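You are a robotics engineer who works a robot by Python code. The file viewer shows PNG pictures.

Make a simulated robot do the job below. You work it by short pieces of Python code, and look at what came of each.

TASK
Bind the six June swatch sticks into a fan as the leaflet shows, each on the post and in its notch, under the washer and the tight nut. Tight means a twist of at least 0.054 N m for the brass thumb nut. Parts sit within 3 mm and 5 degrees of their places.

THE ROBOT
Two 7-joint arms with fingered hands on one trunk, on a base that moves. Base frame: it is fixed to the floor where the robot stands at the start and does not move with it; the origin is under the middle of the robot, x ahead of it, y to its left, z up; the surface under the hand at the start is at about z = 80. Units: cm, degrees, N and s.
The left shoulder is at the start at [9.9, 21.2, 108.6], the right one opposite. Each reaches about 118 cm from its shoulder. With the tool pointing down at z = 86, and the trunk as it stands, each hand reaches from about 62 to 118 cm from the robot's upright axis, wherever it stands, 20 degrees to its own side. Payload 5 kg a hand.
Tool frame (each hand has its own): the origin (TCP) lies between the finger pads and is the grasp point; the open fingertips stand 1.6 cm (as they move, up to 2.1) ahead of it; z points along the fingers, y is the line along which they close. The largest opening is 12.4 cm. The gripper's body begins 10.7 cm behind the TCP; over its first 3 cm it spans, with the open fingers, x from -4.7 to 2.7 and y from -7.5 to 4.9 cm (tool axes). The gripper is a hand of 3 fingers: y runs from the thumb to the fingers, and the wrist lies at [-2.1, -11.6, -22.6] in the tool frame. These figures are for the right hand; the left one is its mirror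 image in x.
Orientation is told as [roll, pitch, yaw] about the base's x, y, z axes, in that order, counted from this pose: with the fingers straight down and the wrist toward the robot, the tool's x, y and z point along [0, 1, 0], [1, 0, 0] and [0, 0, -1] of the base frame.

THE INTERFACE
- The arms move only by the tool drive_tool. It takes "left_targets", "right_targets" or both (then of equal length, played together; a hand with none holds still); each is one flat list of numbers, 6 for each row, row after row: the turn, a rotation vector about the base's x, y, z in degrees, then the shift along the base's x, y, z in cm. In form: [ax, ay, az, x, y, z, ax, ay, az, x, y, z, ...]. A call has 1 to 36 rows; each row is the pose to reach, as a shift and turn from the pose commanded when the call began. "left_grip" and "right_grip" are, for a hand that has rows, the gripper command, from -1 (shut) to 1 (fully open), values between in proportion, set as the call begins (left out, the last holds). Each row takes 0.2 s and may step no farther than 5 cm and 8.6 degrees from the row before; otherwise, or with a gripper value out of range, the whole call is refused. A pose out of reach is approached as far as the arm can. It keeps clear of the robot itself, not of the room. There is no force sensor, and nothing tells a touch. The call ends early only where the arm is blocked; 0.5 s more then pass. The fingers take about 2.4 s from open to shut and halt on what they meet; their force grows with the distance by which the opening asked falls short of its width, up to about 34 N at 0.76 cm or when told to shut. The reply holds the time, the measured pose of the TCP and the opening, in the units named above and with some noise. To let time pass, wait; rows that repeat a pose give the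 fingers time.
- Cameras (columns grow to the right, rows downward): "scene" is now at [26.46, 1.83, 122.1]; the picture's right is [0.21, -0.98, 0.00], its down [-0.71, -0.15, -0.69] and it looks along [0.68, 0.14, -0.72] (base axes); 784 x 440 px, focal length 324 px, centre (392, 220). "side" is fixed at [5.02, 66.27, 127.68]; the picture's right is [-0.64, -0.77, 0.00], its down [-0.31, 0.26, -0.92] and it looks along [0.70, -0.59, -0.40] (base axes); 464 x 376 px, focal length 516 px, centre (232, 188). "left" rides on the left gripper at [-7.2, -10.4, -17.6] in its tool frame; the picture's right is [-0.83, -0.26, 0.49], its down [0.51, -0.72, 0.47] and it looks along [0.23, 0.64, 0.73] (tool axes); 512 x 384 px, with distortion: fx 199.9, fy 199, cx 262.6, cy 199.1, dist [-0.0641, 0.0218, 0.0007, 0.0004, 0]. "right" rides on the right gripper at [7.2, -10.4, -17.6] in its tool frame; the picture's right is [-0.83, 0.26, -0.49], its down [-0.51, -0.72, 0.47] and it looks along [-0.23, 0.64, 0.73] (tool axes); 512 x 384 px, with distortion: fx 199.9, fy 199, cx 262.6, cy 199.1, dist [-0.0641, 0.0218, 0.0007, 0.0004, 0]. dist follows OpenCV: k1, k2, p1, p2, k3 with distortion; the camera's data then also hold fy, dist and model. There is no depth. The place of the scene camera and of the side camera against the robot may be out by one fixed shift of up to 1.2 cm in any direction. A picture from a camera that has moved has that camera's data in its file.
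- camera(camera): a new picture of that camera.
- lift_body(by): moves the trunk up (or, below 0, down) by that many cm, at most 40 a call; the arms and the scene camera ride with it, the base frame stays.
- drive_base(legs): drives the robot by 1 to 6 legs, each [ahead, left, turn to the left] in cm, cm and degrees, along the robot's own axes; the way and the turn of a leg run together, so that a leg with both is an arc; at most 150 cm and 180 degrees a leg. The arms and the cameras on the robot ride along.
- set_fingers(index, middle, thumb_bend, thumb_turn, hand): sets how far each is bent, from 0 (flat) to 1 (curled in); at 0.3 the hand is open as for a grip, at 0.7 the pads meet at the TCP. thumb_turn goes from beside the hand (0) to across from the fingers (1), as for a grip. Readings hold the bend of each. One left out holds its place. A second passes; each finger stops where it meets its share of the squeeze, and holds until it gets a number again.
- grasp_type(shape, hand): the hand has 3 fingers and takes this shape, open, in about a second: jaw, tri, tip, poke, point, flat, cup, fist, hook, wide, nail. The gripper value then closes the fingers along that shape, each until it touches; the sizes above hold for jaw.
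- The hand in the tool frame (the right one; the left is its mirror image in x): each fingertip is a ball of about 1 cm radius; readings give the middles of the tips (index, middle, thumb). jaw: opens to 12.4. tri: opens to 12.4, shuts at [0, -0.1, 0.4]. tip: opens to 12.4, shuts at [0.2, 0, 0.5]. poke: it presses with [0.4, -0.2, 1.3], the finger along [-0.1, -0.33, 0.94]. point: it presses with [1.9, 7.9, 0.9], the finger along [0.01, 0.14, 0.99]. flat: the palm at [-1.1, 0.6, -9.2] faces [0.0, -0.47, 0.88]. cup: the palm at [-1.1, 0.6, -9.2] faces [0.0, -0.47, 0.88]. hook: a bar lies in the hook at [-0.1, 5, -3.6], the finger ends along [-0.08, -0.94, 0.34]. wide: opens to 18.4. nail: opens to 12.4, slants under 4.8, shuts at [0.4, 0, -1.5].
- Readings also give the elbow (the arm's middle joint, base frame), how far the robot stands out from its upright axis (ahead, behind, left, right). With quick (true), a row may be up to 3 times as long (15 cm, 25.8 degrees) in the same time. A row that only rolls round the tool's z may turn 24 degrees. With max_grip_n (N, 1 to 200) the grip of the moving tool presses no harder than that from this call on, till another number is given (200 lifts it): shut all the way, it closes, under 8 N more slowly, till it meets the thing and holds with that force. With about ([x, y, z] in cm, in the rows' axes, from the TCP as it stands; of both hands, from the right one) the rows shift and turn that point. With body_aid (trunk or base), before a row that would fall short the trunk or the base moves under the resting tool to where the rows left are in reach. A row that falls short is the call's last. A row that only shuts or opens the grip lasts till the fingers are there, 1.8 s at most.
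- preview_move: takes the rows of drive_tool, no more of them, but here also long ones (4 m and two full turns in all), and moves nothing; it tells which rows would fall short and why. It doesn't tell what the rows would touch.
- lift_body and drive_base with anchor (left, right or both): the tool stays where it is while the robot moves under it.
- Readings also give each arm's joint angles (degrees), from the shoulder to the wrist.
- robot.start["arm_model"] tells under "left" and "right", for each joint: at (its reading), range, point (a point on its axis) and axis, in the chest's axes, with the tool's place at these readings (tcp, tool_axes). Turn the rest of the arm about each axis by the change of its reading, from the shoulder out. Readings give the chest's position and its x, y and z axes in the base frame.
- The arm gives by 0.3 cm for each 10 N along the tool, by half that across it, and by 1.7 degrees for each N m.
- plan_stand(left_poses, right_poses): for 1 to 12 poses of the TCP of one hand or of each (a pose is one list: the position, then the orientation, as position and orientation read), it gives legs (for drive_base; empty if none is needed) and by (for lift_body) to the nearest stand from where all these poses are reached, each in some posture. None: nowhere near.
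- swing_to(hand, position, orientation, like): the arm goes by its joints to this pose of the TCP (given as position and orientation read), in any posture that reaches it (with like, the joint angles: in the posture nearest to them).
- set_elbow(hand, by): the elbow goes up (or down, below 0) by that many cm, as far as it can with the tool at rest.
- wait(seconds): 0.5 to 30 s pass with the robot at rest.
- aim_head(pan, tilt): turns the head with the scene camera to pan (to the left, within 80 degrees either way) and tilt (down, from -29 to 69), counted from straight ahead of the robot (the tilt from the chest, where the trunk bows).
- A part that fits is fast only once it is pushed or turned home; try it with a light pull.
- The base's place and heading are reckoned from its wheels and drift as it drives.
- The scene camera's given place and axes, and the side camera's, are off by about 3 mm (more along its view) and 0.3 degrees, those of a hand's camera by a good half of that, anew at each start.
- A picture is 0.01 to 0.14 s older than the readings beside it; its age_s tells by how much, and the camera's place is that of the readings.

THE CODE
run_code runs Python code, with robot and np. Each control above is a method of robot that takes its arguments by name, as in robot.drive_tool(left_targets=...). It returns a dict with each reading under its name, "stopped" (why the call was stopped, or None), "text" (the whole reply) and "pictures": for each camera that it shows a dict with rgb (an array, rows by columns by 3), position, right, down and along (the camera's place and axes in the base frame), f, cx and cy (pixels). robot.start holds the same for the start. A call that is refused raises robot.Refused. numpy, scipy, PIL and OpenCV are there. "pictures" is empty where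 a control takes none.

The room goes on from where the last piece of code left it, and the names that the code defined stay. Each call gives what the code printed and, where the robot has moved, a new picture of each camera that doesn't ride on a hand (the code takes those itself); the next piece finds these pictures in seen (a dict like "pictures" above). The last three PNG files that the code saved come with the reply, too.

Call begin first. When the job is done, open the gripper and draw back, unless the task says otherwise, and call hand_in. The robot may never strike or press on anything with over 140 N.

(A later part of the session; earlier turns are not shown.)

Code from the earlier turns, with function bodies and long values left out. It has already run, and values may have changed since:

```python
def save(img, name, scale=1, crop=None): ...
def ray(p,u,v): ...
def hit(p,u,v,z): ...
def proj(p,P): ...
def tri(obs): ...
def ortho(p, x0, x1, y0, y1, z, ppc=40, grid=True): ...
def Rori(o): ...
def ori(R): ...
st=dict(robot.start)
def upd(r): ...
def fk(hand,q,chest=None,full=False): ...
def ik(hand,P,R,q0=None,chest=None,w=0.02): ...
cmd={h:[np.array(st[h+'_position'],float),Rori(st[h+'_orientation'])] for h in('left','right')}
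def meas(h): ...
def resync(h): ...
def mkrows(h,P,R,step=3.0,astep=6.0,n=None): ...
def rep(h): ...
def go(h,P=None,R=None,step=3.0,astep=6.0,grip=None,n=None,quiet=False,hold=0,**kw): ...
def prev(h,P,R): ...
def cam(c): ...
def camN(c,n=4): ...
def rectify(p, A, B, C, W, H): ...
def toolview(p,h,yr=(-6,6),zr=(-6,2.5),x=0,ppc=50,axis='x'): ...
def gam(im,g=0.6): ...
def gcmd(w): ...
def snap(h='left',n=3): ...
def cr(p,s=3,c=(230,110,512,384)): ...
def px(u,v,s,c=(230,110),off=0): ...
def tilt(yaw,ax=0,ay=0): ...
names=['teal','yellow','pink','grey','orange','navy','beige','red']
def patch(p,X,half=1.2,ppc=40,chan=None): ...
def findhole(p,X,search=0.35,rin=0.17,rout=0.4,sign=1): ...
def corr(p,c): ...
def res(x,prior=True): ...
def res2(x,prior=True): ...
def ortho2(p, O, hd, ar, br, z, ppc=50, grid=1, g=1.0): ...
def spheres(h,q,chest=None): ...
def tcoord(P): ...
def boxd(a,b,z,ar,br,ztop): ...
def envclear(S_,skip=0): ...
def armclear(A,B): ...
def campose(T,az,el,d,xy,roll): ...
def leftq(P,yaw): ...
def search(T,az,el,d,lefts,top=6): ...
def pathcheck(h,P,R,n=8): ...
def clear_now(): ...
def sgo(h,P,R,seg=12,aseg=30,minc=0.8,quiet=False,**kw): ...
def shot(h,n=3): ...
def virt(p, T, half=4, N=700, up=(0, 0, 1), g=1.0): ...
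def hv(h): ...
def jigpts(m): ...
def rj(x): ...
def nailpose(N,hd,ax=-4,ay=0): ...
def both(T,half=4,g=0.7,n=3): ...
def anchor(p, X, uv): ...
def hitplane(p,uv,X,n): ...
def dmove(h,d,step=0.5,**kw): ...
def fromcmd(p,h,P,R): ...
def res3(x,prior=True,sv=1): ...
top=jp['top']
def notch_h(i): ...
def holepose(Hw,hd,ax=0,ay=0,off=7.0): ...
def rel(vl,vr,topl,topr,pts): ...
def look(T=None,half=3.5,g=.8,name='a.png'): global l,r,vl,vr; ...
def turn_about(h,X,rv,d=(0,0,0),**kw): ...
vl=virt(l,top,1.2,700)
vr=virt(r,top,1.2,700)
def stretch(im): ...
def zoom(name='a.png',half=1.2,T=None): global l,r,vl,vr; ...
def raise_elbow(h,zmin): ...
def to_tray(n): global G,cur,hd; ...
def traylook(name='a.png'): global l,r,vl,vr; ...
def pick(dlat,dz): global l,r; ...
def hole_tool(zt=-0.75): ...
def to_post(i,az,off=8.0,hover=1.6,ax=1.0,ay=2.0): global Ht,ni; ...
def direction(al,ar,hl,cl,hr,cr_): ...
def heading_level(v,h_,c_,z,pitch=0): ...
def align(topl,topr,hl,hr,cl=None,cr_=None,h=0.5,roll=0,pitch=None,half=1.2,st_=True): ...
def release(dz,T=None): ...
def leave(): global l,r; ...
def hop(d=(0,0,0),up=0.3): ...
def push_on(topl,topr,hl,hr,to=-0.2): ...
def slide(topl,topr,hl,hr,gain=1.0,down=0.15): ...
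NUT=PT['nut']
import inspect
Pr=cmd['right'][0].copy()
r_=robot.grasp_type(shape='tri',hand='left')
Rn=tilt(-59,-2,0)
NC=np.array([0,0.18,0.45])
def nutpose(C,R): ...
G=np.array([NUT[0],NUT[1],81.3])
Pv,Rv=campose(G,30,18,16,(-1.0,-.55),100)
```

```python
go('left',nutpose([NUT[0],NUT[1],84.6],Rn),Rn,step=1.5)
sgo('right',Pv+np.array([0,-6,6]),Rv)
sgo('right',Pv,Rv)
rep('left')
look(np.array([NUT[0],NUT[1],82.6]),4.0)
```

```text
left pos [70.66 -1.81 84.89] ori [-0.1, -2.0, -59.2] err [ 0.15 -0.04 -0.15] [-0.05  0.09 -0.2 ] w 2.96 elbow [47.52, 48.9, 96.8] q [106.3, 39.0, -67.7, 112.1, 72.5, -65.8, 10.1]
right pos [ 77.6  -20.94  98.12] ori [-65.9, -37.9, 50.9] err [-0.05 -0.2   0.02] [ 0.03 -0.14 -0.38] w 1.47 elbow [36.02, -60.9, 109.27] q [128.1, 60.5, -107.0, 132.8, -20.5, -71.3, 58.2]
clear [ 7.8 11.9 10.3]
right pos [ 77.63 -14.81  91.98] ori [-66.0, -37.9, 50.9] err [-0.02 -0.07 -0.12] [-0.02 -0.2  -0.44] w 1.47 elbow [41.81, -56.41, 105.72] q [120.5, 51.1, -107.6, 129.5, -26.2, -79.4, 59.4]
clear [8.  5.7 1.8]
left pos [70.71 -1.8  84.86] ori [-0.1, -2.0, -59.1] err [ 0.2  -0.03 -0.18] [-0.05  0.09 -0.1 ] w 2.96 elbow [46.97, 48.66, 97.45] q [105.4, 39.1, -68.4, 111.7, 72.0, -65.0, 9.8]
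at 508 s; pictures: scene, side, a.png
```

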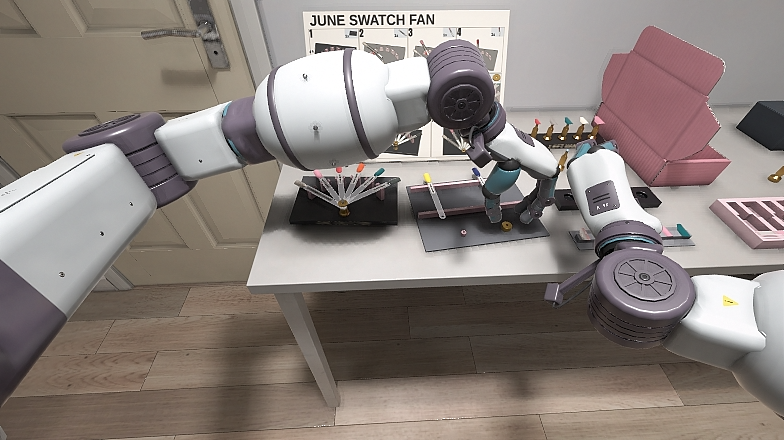

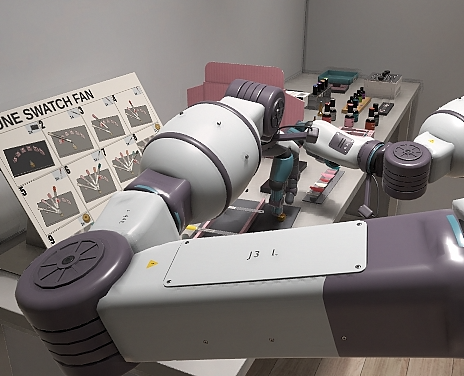

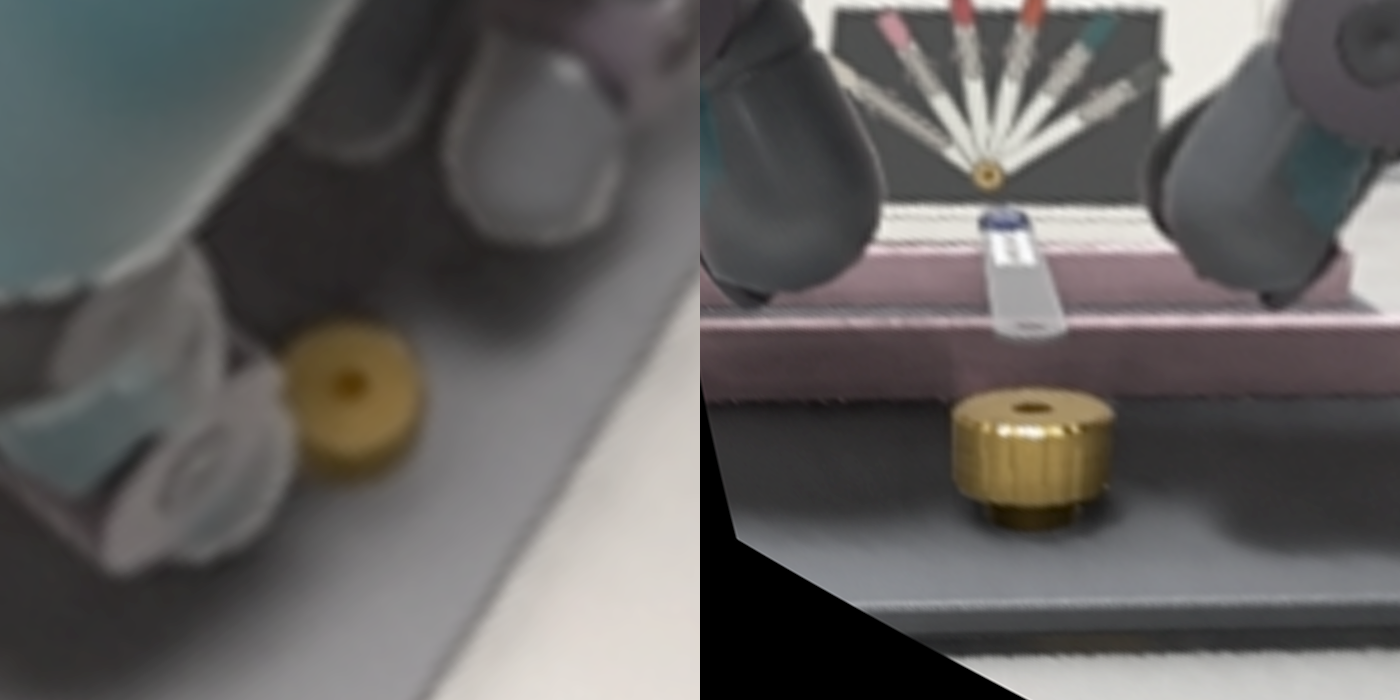

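```python
X=tri([(vl,(351,383)),(vr,(331,407))]) if False else None
import dis
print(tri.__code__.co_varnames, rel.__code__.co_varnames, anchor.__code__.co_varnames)
for obs in ([(vl,351,383),(vr,331,407)],):
    try: print(tri(obs))
    except Exception as e: print('E',e)
print(hit(vl,351,383,81.83),hit(vr,331,407,81.83))
P,R=meas('left'); print(P,R)
tips=np.array(st['left_fingertips']); 
for t in tips:
    W=P+R@t; print(W,proj(vl,W),proj(vr,W))
```

```text
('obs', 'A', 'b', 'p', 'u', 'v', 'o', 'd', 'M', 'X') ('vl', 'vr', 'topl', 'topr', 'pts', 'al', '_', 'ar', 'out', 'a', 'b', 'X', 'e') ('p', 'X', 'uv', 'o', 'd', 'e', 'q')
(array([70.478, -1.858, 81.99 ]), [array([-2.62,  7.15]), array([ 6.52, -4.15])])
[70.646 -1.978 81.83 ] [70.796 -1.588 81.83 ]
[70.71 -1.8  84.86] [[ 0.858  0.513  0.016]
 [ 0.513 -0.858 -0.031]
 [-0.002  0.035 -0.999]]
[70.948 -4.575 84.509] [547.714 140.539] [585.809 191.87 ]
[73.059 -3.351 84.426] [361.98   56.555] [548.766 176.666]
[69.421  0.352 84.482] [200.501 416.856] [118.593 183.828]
at 508 s; pictures: none, as the robot has not moved
```

```python
dmove('left',[-0.18,-0.05,-2.2],step=0.6)
look(np.array([NUT[0],NUT[1],81.5]),3.0)
```

```text
at 510 s; pictures: scene, side, a.png
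```

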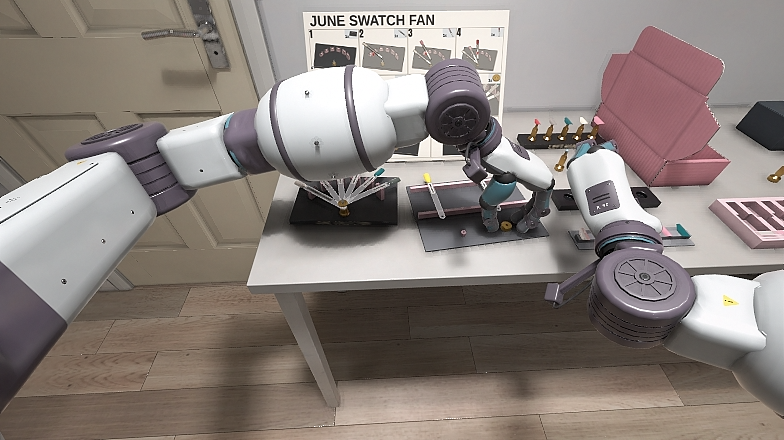

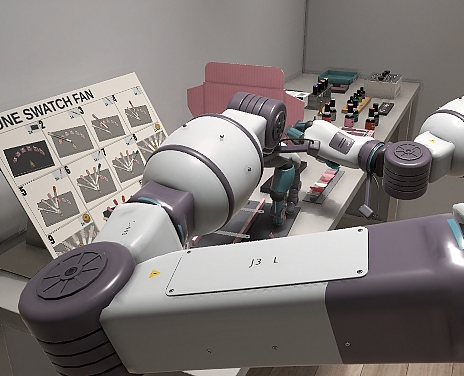

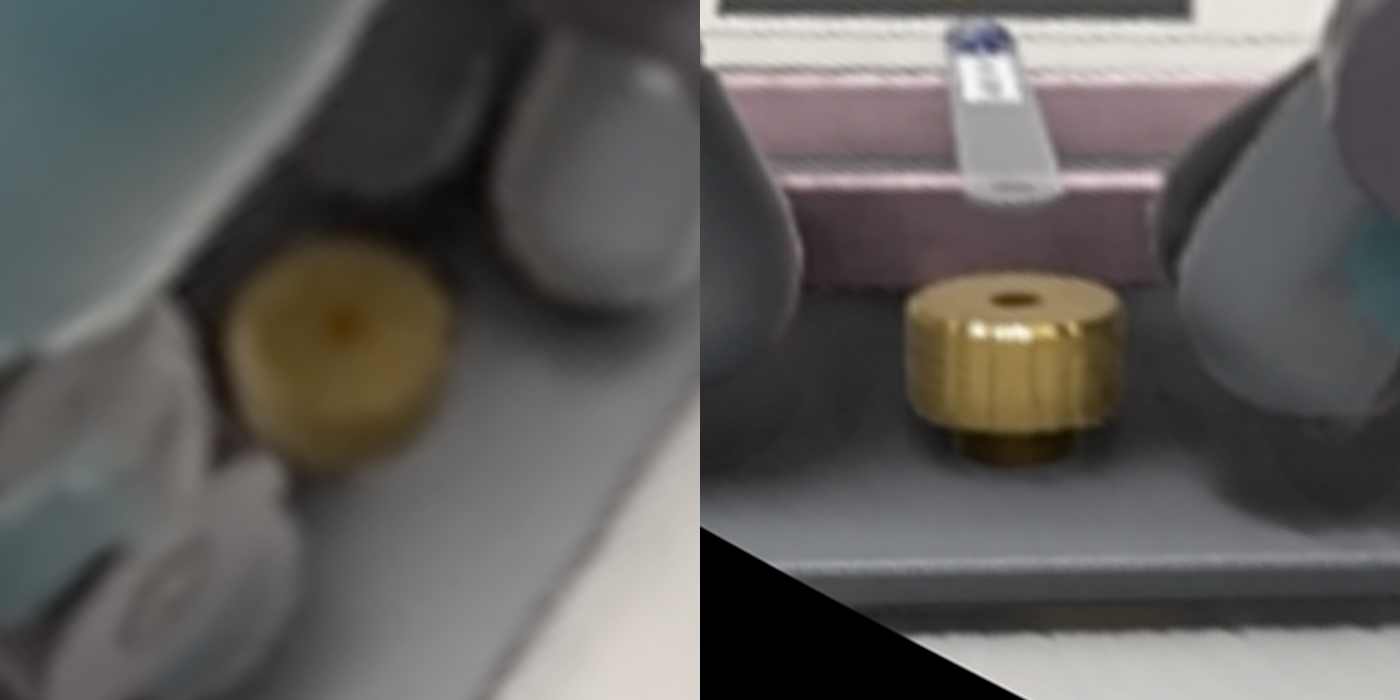

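```python
dmove('left',[0.04,-0.07,-0.55],step=0.3)
look(np.array([NUT[0],NUT[1],81.5]),3.6)
P,R=meas('left'); print(P, cmd['left'][0])
X=hit(vl,350,350,81.83)
```

```text
[70.47 -1.79 82.33] [70.371 -1.893 82.293]
at 510 s; pictures: scene, side, a.png
```

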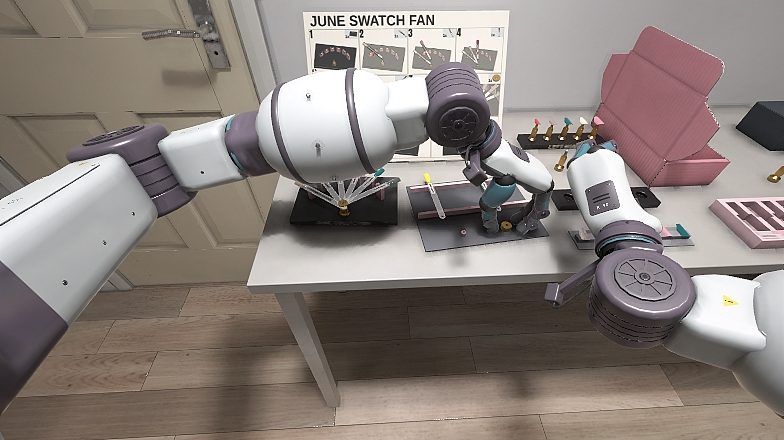

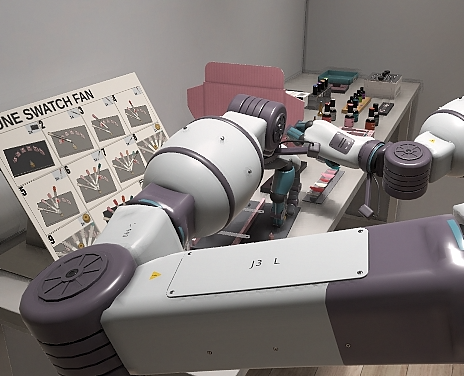

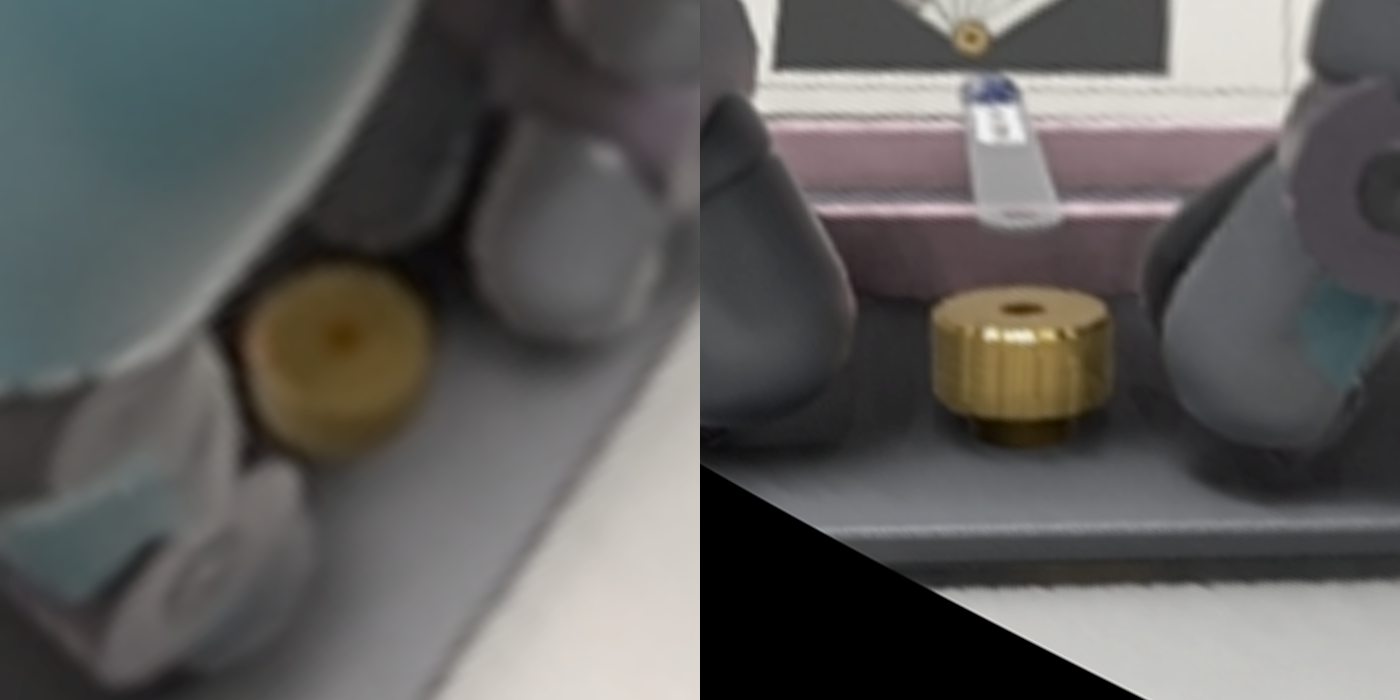

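```python
P0,R0=cmd['left']
C=P0+R0@NC
Rn=tilt(-59,0,0)
go('left',nutpose(C+np.array([0,0,-0.25]),Rn),Rn,step=0.15,astep=1.0)
look(np.array([NUT[0],NUT[1],81.5]),3.6,name='b.png')
print(st['left_fingertips'])
go('left',grip=-1,hold=6,max_grip_n=5)
print(st['left_fingertips'],st['left_bend'])
look(np.array([NUT[0],NUT[1],81.5]),3.6)
```

```text
left pos [70.62 -1.95 82.33] ori [0.0, -1.4, -117.7] err [ 0.06 -0.06  0.29] [ -1.46  -0.04 -58.7 ] w 3.03 elbow [50.95, 41.96, 95.6] q [105.2, 29.2, -66.3, 90.6, 105.6, -83.8, -60.1]
[[-1.22, 2.49, 0.44], [1.22, 2.52, 0.52], [0.02, -2.64, 0.5]]
left pos [70.53 -1.82 82.23] ori [0.1, -1.4, -117.8] err [-0.03  0.07  0.19] [ -1.46  -0.15 -58.8 ] w 0.3 elbow [50.95, 41.96, 95.6] q [105.3, 29.2, -66.2, 90.5, 105.6, -83.9, -60.3]
[[-1.25, 0.97, 0.53], [1.33, 1.05, 0.5], [-0.05, -1.73, 0.4]] [0.69, 0.7, 0.68, 1.0]
at 526 s; pictures: scene, side, b.png, a.png
```

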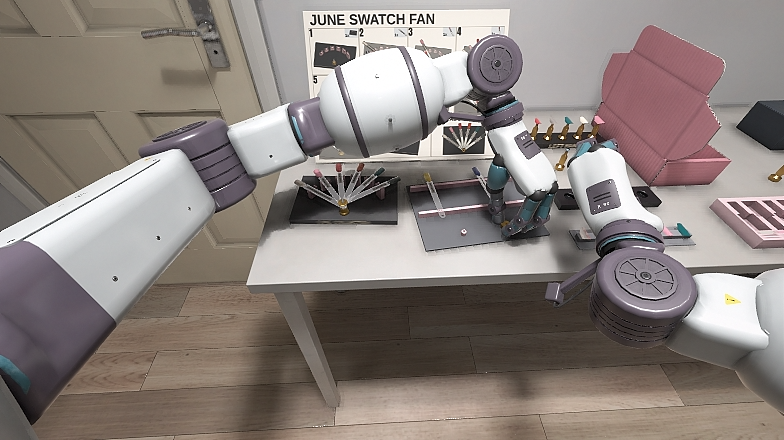

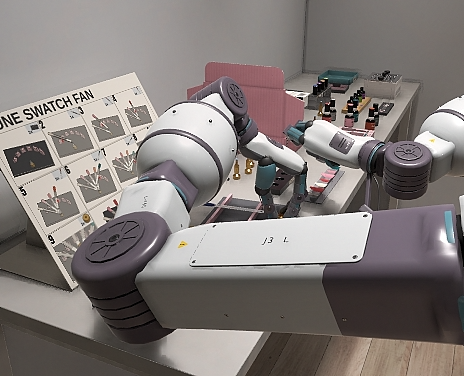

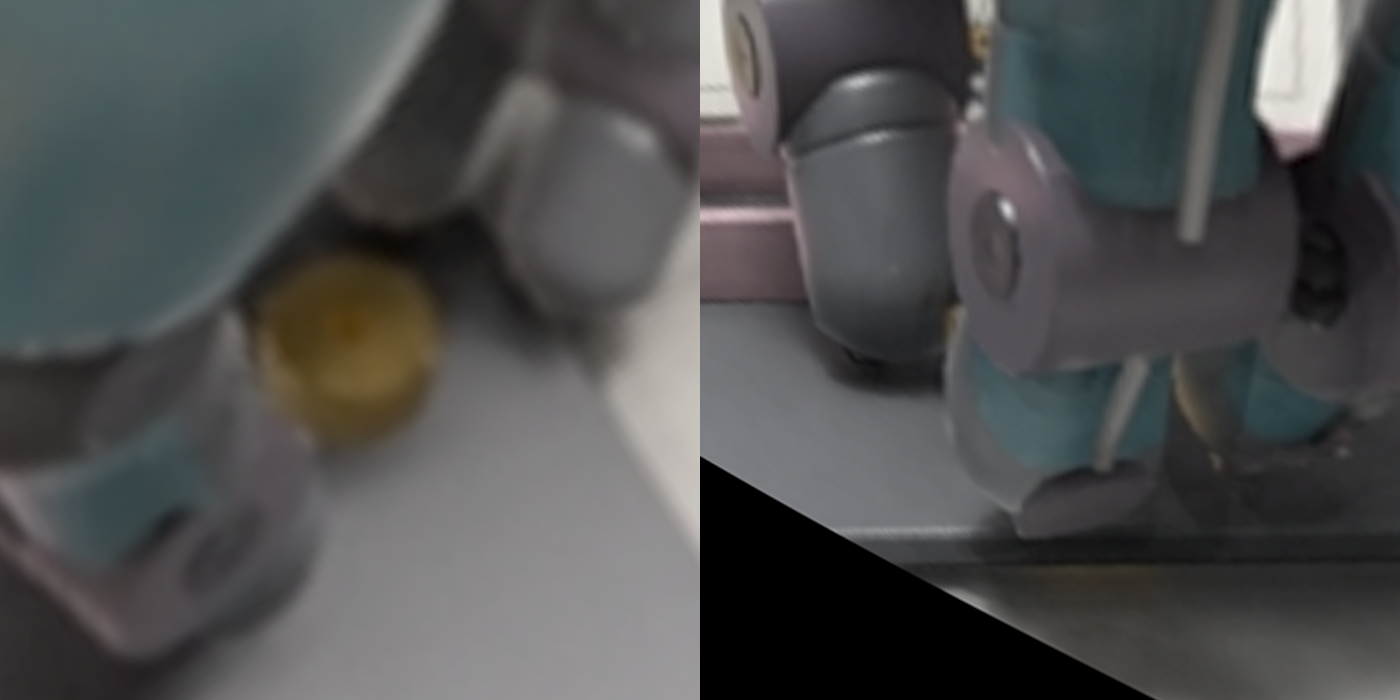

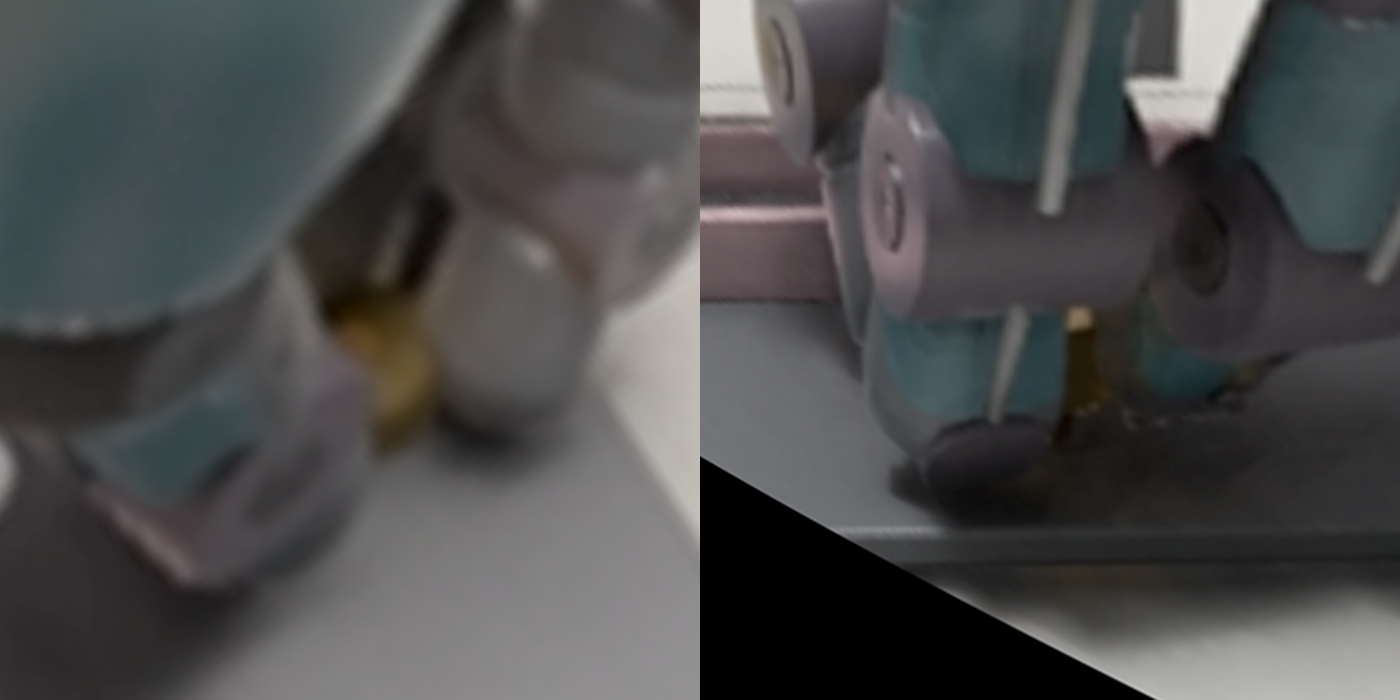

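```python
import types
used=set()
for n,f in list(globals().items()):
    if isinstance(f,types.FunctionType):
        def names(c):
            s=set(c.co_names)
            for k in c.co_consts:
                if isinstance(k,types.CodeType): s|=names(k)
            return s
        for g_ in names(f.__code__):
            if g_ in globals() and not isinstance(globals()[g_],(types.FunctionType,types.ModuleType,type)): used.add(g_)
print(sorted(used))
R0=np.array([[0,1,0],[1,0,0],[0,0,-1.]])
print(tilt(-59,-2,0)); print(cmd['left']); print(meas('left')); print(clear_now())
```

```text
['AM', 'CC', 'CM', 'CMh', 'CP', 'CPh', 'G', 'HD', 'HS', 'Ht', 'JM', 'JO', 'NAIL', 'NC', 'O', 'O2', 'PT', 'R0', 'RG', 'T', 'TC', 'Z', 'cal', 'cal2', 'cmd', 'cur', 'extra', 'hd', 'l', 'ni', 'nv', 'other', 'pn', 'pn2', 'r', 'r_', 'robot', 'shape', 'st', 'tl', 'tn', 'top', 'views', 'vl', 'vr', 'vs']
[[ 0.857  0.515  0.018]
 [ 0.515 -0.857 -0.03 ]
 [ 0.     0.035 -0.999]]
[array([70.563, -1.888, 82.043]), array([[ 0.883, -0.469, -0.016],
       [-0.469, -0.882, -0.031],
       [ 0.   ,  0.035, -0.999]])]
(array([70.53, -1.82, 82.23]), array([[ 0.885, -0.466, -0.01 ],
       [-0.466, -0.884, -0.022],
       [ 0.002,  0.024, -1.   ]]))
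[5.7 5.8 1.8]
at 526 s; pictures: none, as the robot has not moved
```

```python
for n,f in list(globals().items()):
    if isinstance(f,types.FunctionType) and 'G' in names(f.__code__): print('uses G:',n)
go('left',grip=gcmd(3.0),hold=4,max_grip_n=5)
dmove('left',[0,0,0.6],step=0.3)
Cn=cmd['left'][0]+cmd['left'][1]@NC
print(Cn)
Rn=tilt(-59,0,0)
go('left',nutpose(Cn,Rn),Rn,step=0.3,astep=6.0)
look(np.array([NUT[0],NUT[1],81.5]),3.6)
```

```text
uses G: to_tray
uses G: traylook
uses G: pick
left pos [70.53 -1.86 82.35] ori [0.0, -1.3, -117.8] err [-0.03  0.03  0.31] [ 0.62 -0.33  0.2 ] w 2.95 elbow [51.07, 41.66, 95.69] q [105.3, 29.2, -66.3, 90.5, 105.5, -83.9, -60.1]
[70.472 -2.061 82.2  ]
left pos [70.35 -1.89 82.62] ori [0.0, 0.0, -58.8] err [-0.03  0.02 -0.03] [0.  0.  0.2] w 3.02 elbow [47.24, 48.03, 96.94] q [105.8, 38.5, -70.4, 111.3, 71.1, -65.3, 10.8]
at 531 s; pictures: scene, side, a.png
```

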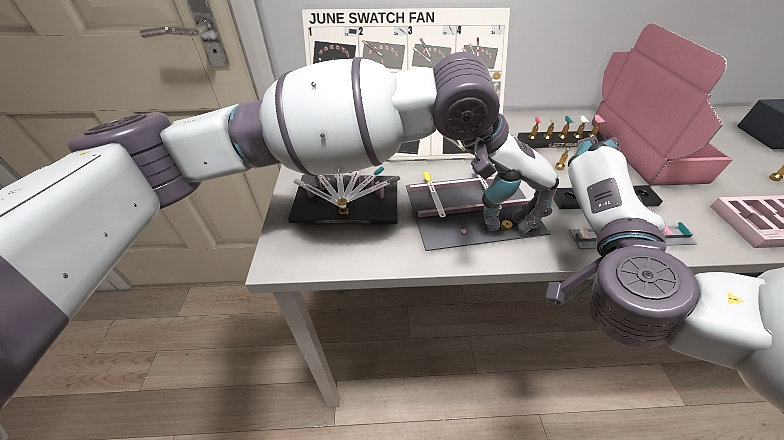

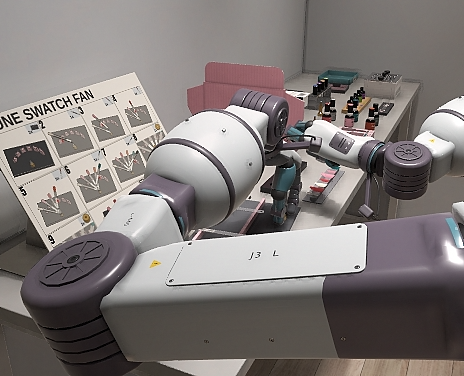

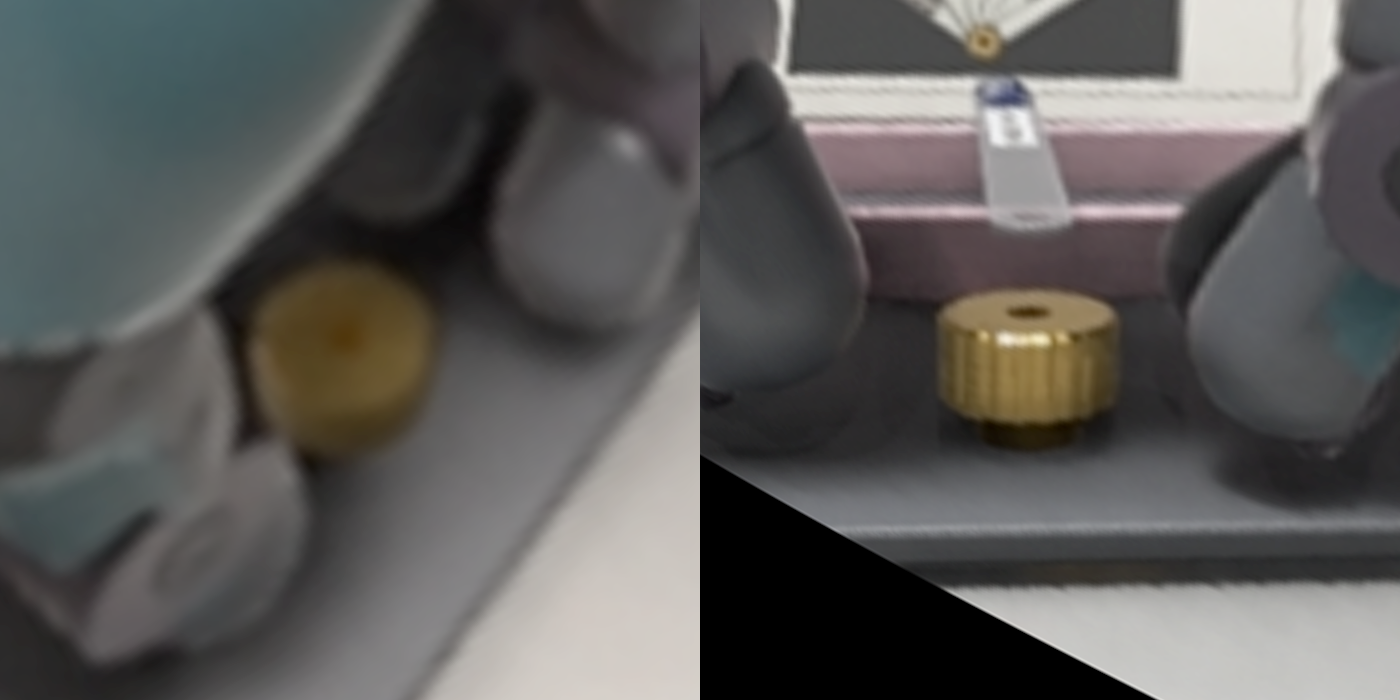

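```python
dmove('left',[0.03,0.03,-0.33],step=0.2)
go('left',grip=gcmd(2.0),hold=3,max_grip_n=5)
print(st['left_fingertips'],st['left_bend'])
look(np.array([NUT[0],NUT[1],81.5]),3.0,name='b.png')
go('left',grip=-1,hold=6,max_grip_n=5)
print(st['left_fingertips'],st['left_bend'])
look(np.array([NUT[0],NUT[1],81.5]),3.0)
```

```text
left pos [70.42 -1.88 82.28] ori [0.0, 0.0, -59.0] err [ 0.01 -0.   -0.04] [0. 0. 0.] w 2.07 elbow [47.26, 48.33, 96.6] q [105.6, 38.6, -70.5, 111.3, 70.9, -65.1, 10.6]
[[-1.23, 1.9, 0.5], [1.33, 2.0, 0.59], [-0.03, -1.99, 0.22]] [0.64, 0.63, 0.63, 1.0]
left pos [70.41 -1.87 82.31] ori [0.0, 0.0, -59.0] err [ 0.    0.01 -0.01] [0. 0. 0.] w 0.67 elbow [47.49, 48.31, 96.56] q [105.6, 38.6, -70.5, 111.3, 70.9, -65.1, 10.6]
[[-1.28, 1.33, 0.51], [1.22, 1.18, 0.52], [-0.07, -1.52, 0.38]] [0.68, 0.68, 0.68, 1.0]
at 535 s; pictures: scene, side, b.png, a.png
```

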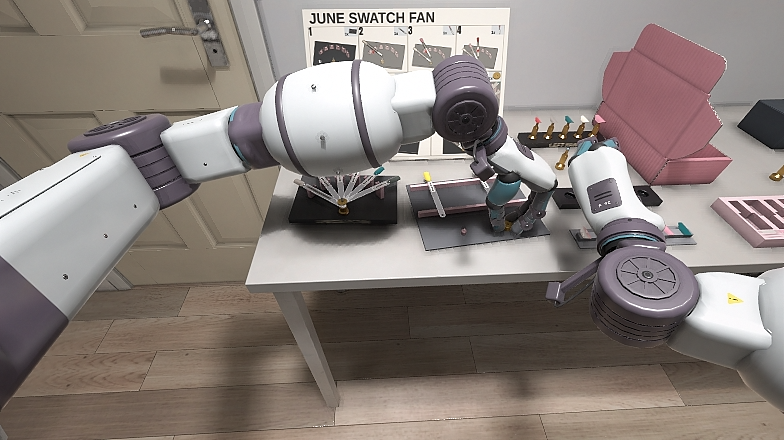

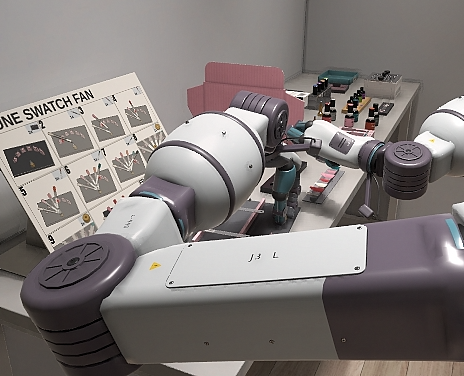

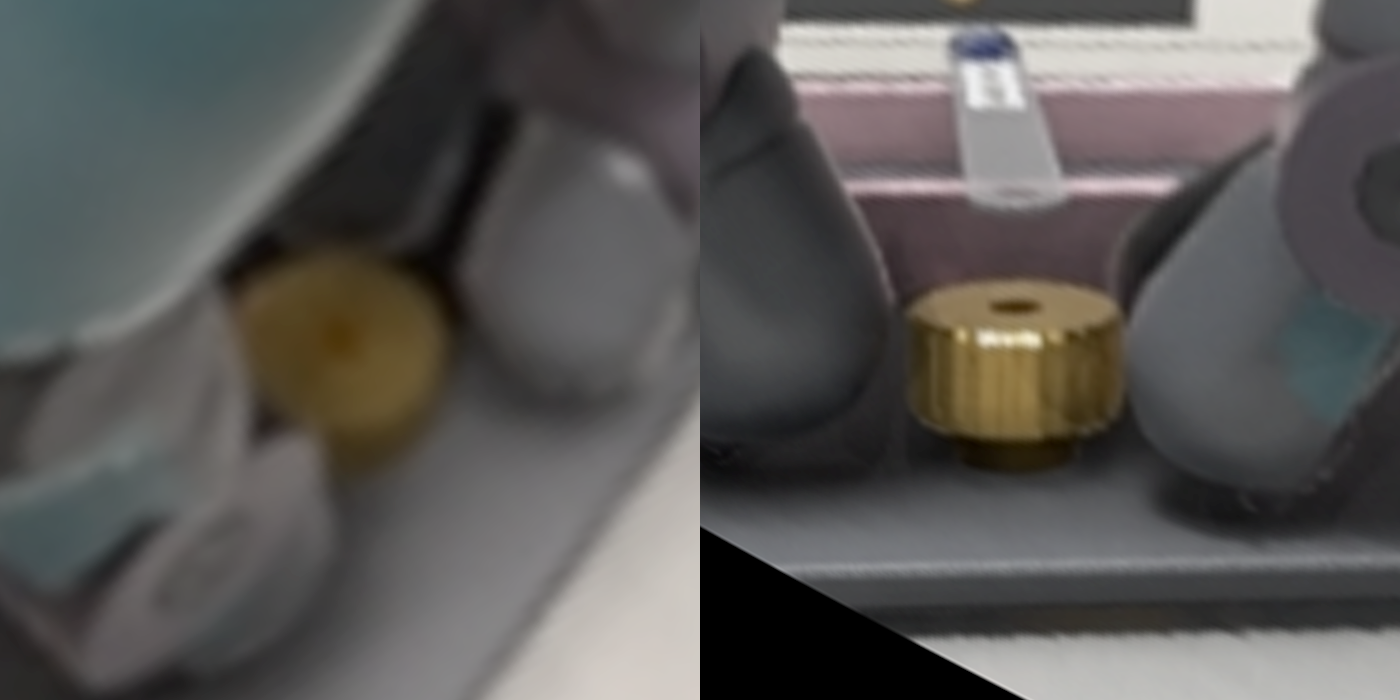

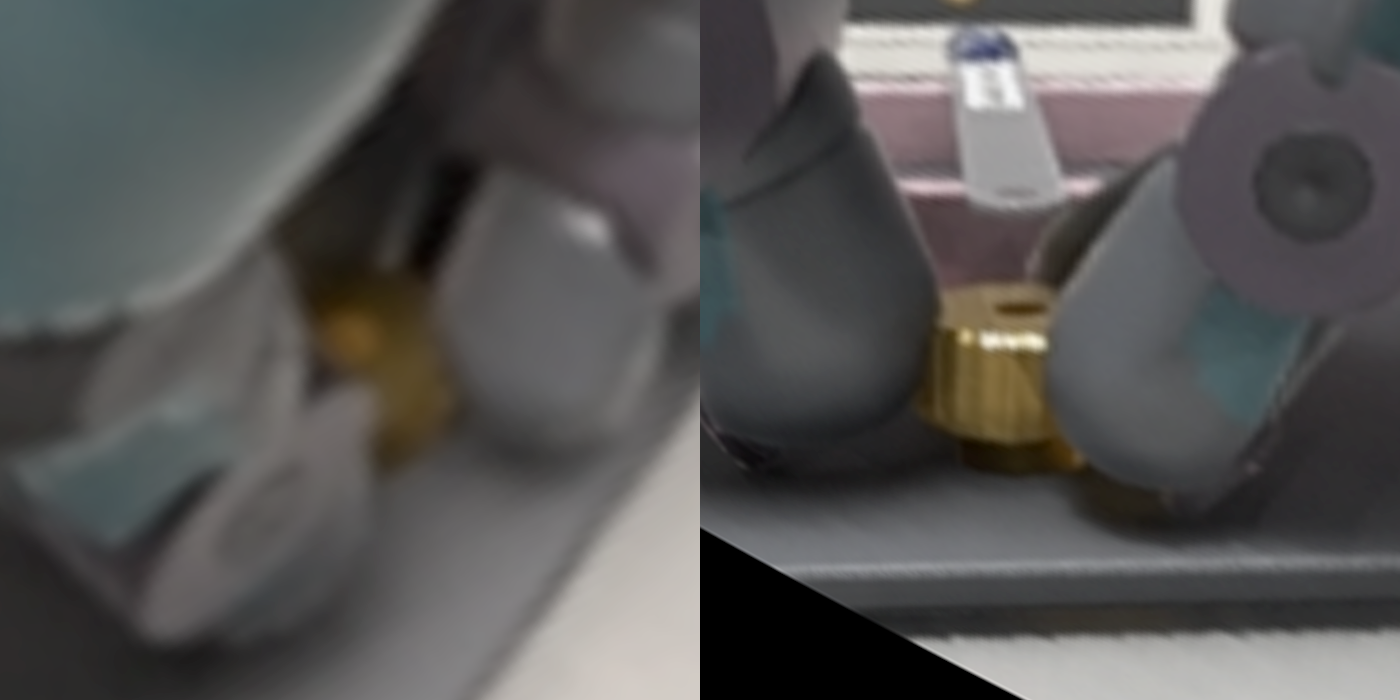

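```python
dmove('left',[0,0,1.5],step=0.4)
print(st['left_width'],st['left_fingertips'],st['left_bend'])
look(np.array([NUT[0],NUT[1],83.0]),3.0)
```

```text
0.63 [[-1.26, 1.32, 0.48], [1.22, 1.18, 0.52], [-0.07, -1.52, 0.38]] [0.68, 0.68, 0.68, 1.0]
at 537 s; pictures: scene, side, a.png
```

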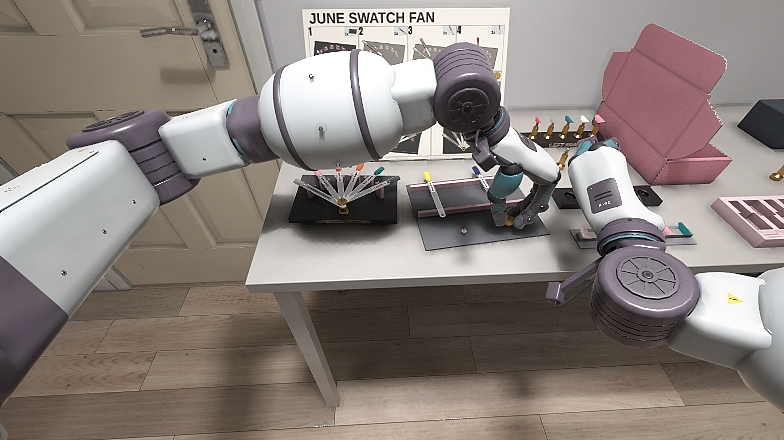

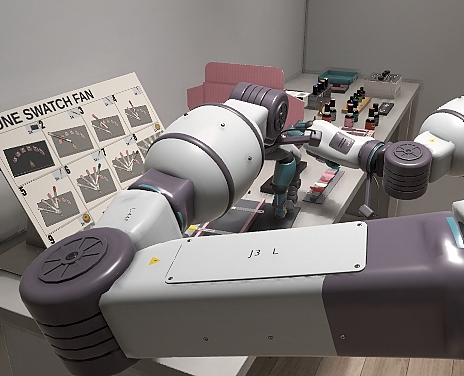

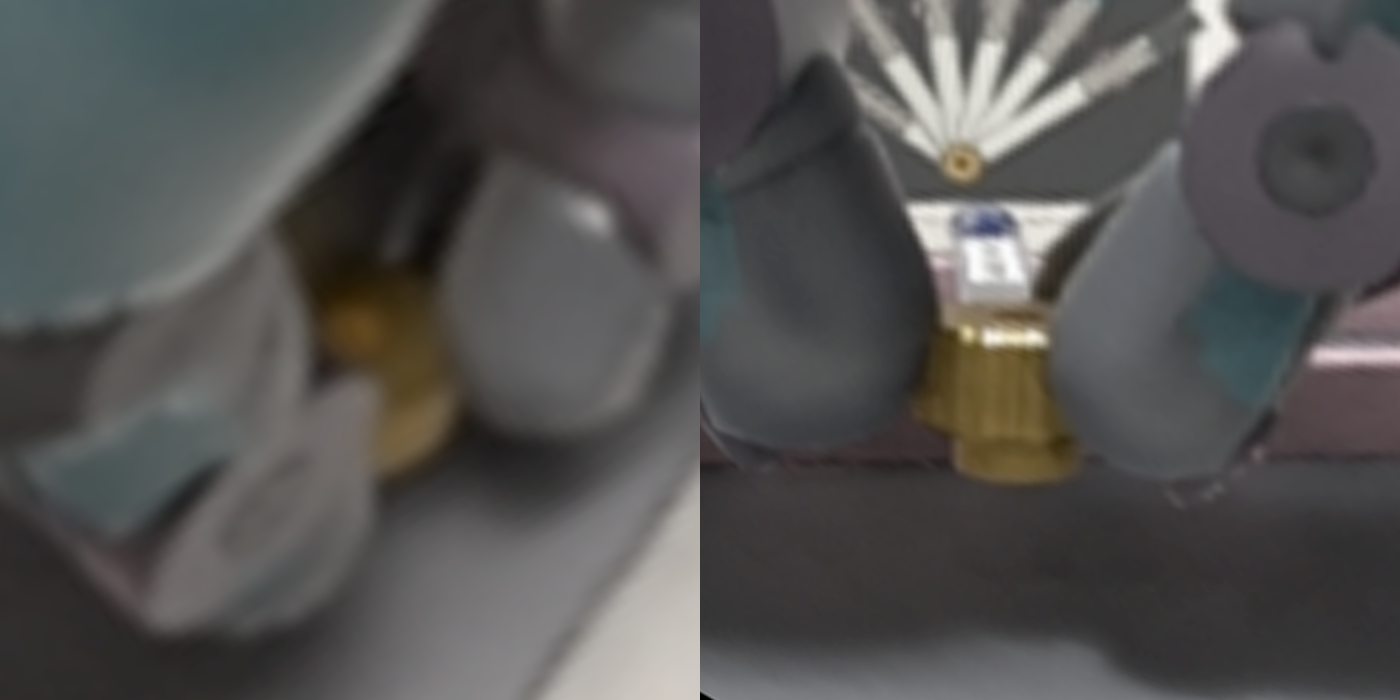

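```python
Pm,Rm=meas('left')
Xh=hit(vl,345,330,Pm[2]-0.45)
NH=Rm.T@(Xh-Pm); print('hole top in tool',NH)
NB=NH+np.array([0,0,1.4])
sgo('right',Pv+np.array([0,-6,6]),Rv)
sgo('right',Pv+np.array([-2,-14,14]),Rv)
dmove('left',[0,0,7],step=1.2)
Rn=tilt(-59,0,0)
Pt=top+np.array([0,0,4.0])-Rn@NB
print(Pt)
sgo('left',Pt,Rn,step=2.0)
print(st['left_width'],st['left_fingertips'])
```

```text
hole top in tool [0.143 0.228 0.45 ]
right pos [ 77.63 -20.68  98.14] ori [-65.8, -37.8, 51.0] err [-0.02  0.06  0.04] [-0.   -0.01 -0.22] w 1.47 elbow [36.33, -61.09, 109.33] q [126.3, 60.4, -105.6, 132.6, -20.8, -71.1, 57.7]
clear [ 7.  11.9 10.6]
right pos [ 75.77 -28.86 106.18] ori [-65.9, -37.8, 51.2] err [ 0.12 -0.12  0.08] [-0.05 -0.08 -0.08] w 1.47 elbow [26.72, -65.98, 111.01] q [134.1, 73.5, -101.8, 135.9, -11.2, -59.2, 52.4]
clear [ 6.9 19.9 22. ]
[62.431 27.044 90.84 ]
left pos [62.44 27.17 90.81] ori [0.0, -0.2, -59.0] err [ 0.01  0.13 -0.03] [-0.17 -0.1   0.  ] w 0.69 elbow [24.67, 66.29, 105.62] q [102.6, 74.4, -59.9, 121.1, 98.3, -63.9, -15.3]
clear [11.2 19.8 43.8]
0.69 [[-1.19, 1.21, 0.43], [1.22, 1.35, 0.57], [-0.14, -1.49, 0.38]]
at 550 s; pictures: scene, side
```

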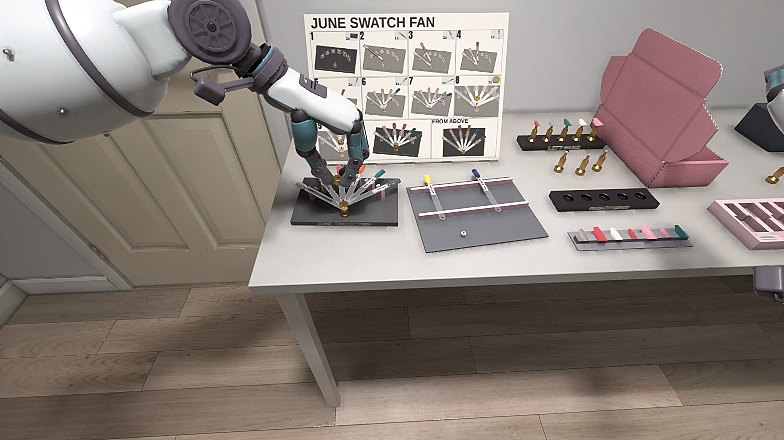

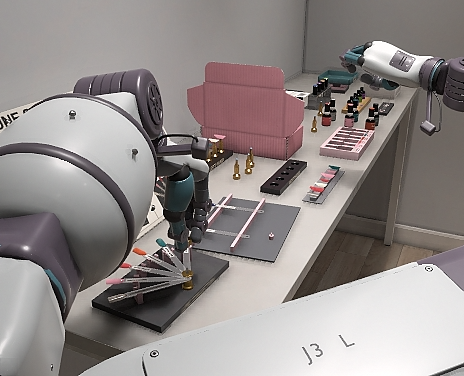

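```python
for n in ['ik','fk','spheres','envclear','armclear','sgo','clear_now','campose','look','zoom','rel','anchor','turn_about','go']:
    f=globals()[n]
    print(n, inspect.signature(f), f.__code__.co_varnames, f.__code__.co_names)
dis.dis(clear_now)
```

```text
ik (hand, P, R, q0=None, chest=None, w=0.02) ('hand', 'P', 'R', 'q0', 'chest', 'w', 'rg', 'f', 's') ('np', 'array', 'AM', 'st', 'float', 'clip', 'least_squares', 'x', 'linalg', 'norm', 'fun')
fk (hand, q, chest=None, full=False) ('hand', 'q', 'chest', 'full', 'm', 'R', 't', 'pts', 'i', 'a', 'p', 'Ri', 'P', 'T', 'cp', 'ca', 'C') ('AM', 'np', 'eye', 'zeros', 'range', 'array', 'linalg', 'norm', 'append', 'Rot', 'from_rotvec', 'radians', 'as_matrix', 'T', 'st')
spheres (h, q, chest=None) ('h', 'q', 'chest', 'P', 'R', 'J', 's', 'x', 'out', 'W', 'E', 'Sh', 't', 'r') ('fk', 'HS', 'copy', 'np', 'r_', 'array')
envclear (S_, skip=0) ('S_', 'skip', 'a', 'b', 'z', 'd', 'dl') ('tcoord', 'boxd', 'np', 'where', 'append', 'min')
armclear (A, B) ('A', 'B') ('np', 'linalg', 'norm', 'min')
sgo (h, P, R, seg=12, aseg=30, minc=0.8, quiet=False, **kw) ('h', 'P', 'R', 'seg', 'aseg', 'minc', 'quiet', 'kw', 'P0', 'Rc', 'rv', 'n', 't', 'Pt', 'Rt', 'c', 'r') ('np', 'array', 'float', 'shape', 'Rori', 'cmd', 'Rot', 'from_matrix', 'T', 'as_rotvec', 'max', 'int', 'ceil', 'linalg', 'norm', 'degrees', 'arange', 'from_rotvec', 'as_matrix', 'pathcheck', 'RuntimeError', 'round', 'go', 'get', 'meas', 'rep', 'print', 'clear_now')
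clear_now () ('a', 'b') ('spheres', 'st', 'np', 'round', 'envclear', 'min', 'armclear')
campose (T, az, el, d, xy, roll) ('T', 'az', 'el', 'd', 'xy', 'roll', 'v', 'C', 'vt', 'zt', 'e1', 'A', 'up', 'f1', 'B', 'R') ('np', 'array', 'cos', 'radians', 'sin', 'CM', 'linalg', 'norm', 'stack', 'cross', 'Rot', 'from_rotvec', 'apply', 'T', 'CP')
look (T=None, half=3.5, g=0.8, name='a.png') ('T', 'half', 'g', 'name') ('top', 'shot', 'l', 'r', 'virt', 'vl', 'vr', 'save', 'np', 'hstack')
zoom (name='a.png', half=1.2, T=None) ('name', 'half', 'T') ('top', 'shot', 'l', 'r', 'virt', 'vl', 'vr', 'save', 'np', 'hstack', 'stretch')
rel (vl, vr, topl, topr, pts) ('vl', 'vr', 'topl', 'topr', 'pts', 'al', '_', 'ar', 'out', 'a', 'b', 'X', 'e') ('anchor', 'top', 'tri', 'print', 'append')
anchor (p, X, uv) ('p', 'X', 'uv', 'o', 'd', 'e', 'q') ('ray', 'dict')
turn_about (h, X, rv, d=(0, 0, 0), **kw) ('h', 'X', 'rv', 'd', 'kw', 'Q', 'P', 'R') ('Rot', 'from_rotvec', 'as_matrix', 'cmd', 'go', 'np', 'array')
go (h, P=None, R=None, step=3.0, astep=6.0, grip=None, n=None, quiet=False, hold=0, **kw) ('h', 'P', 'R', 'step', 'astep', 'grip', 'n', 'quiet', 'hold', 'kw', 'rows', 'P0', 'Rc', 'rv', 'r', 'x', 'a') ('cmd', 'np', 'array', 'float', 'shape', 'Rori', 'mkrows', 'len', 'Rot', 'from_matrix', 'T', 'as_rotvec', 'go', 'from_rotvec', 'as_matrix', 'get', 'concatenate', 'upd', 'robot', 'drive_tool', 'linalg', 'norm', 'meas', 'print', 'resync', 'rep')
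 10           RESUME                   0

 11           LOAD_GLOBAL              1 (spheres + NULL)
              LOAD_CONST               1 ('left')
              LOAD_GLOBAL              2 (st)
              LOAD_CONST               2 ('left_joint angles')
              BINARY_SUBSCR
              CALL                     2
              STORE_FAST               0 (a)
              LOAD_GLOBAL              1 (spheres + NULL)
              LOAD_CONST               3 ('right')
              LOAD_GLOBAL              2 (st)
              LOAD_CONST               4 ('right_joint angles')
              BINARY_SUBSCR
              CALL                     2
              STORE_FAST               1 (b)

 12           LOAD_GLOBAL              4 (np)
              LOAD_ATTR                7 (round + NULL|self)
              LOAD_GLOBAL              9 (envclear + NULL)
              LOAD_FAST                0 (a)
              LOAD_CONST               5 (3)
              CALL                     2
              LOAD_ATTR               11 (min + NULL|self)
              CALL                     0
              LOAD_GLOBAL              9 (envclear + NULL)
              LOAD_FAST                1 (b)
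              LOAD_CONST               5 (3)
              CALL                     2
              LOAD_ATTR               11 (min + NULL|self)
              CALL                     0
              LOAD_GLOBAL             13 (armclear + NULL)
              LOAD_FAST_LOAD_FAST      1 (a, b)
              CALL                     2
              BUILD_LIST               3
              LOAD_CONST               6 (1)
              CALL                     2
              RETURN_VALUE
at 550 s; pictures: none, as the robot has not moved
```

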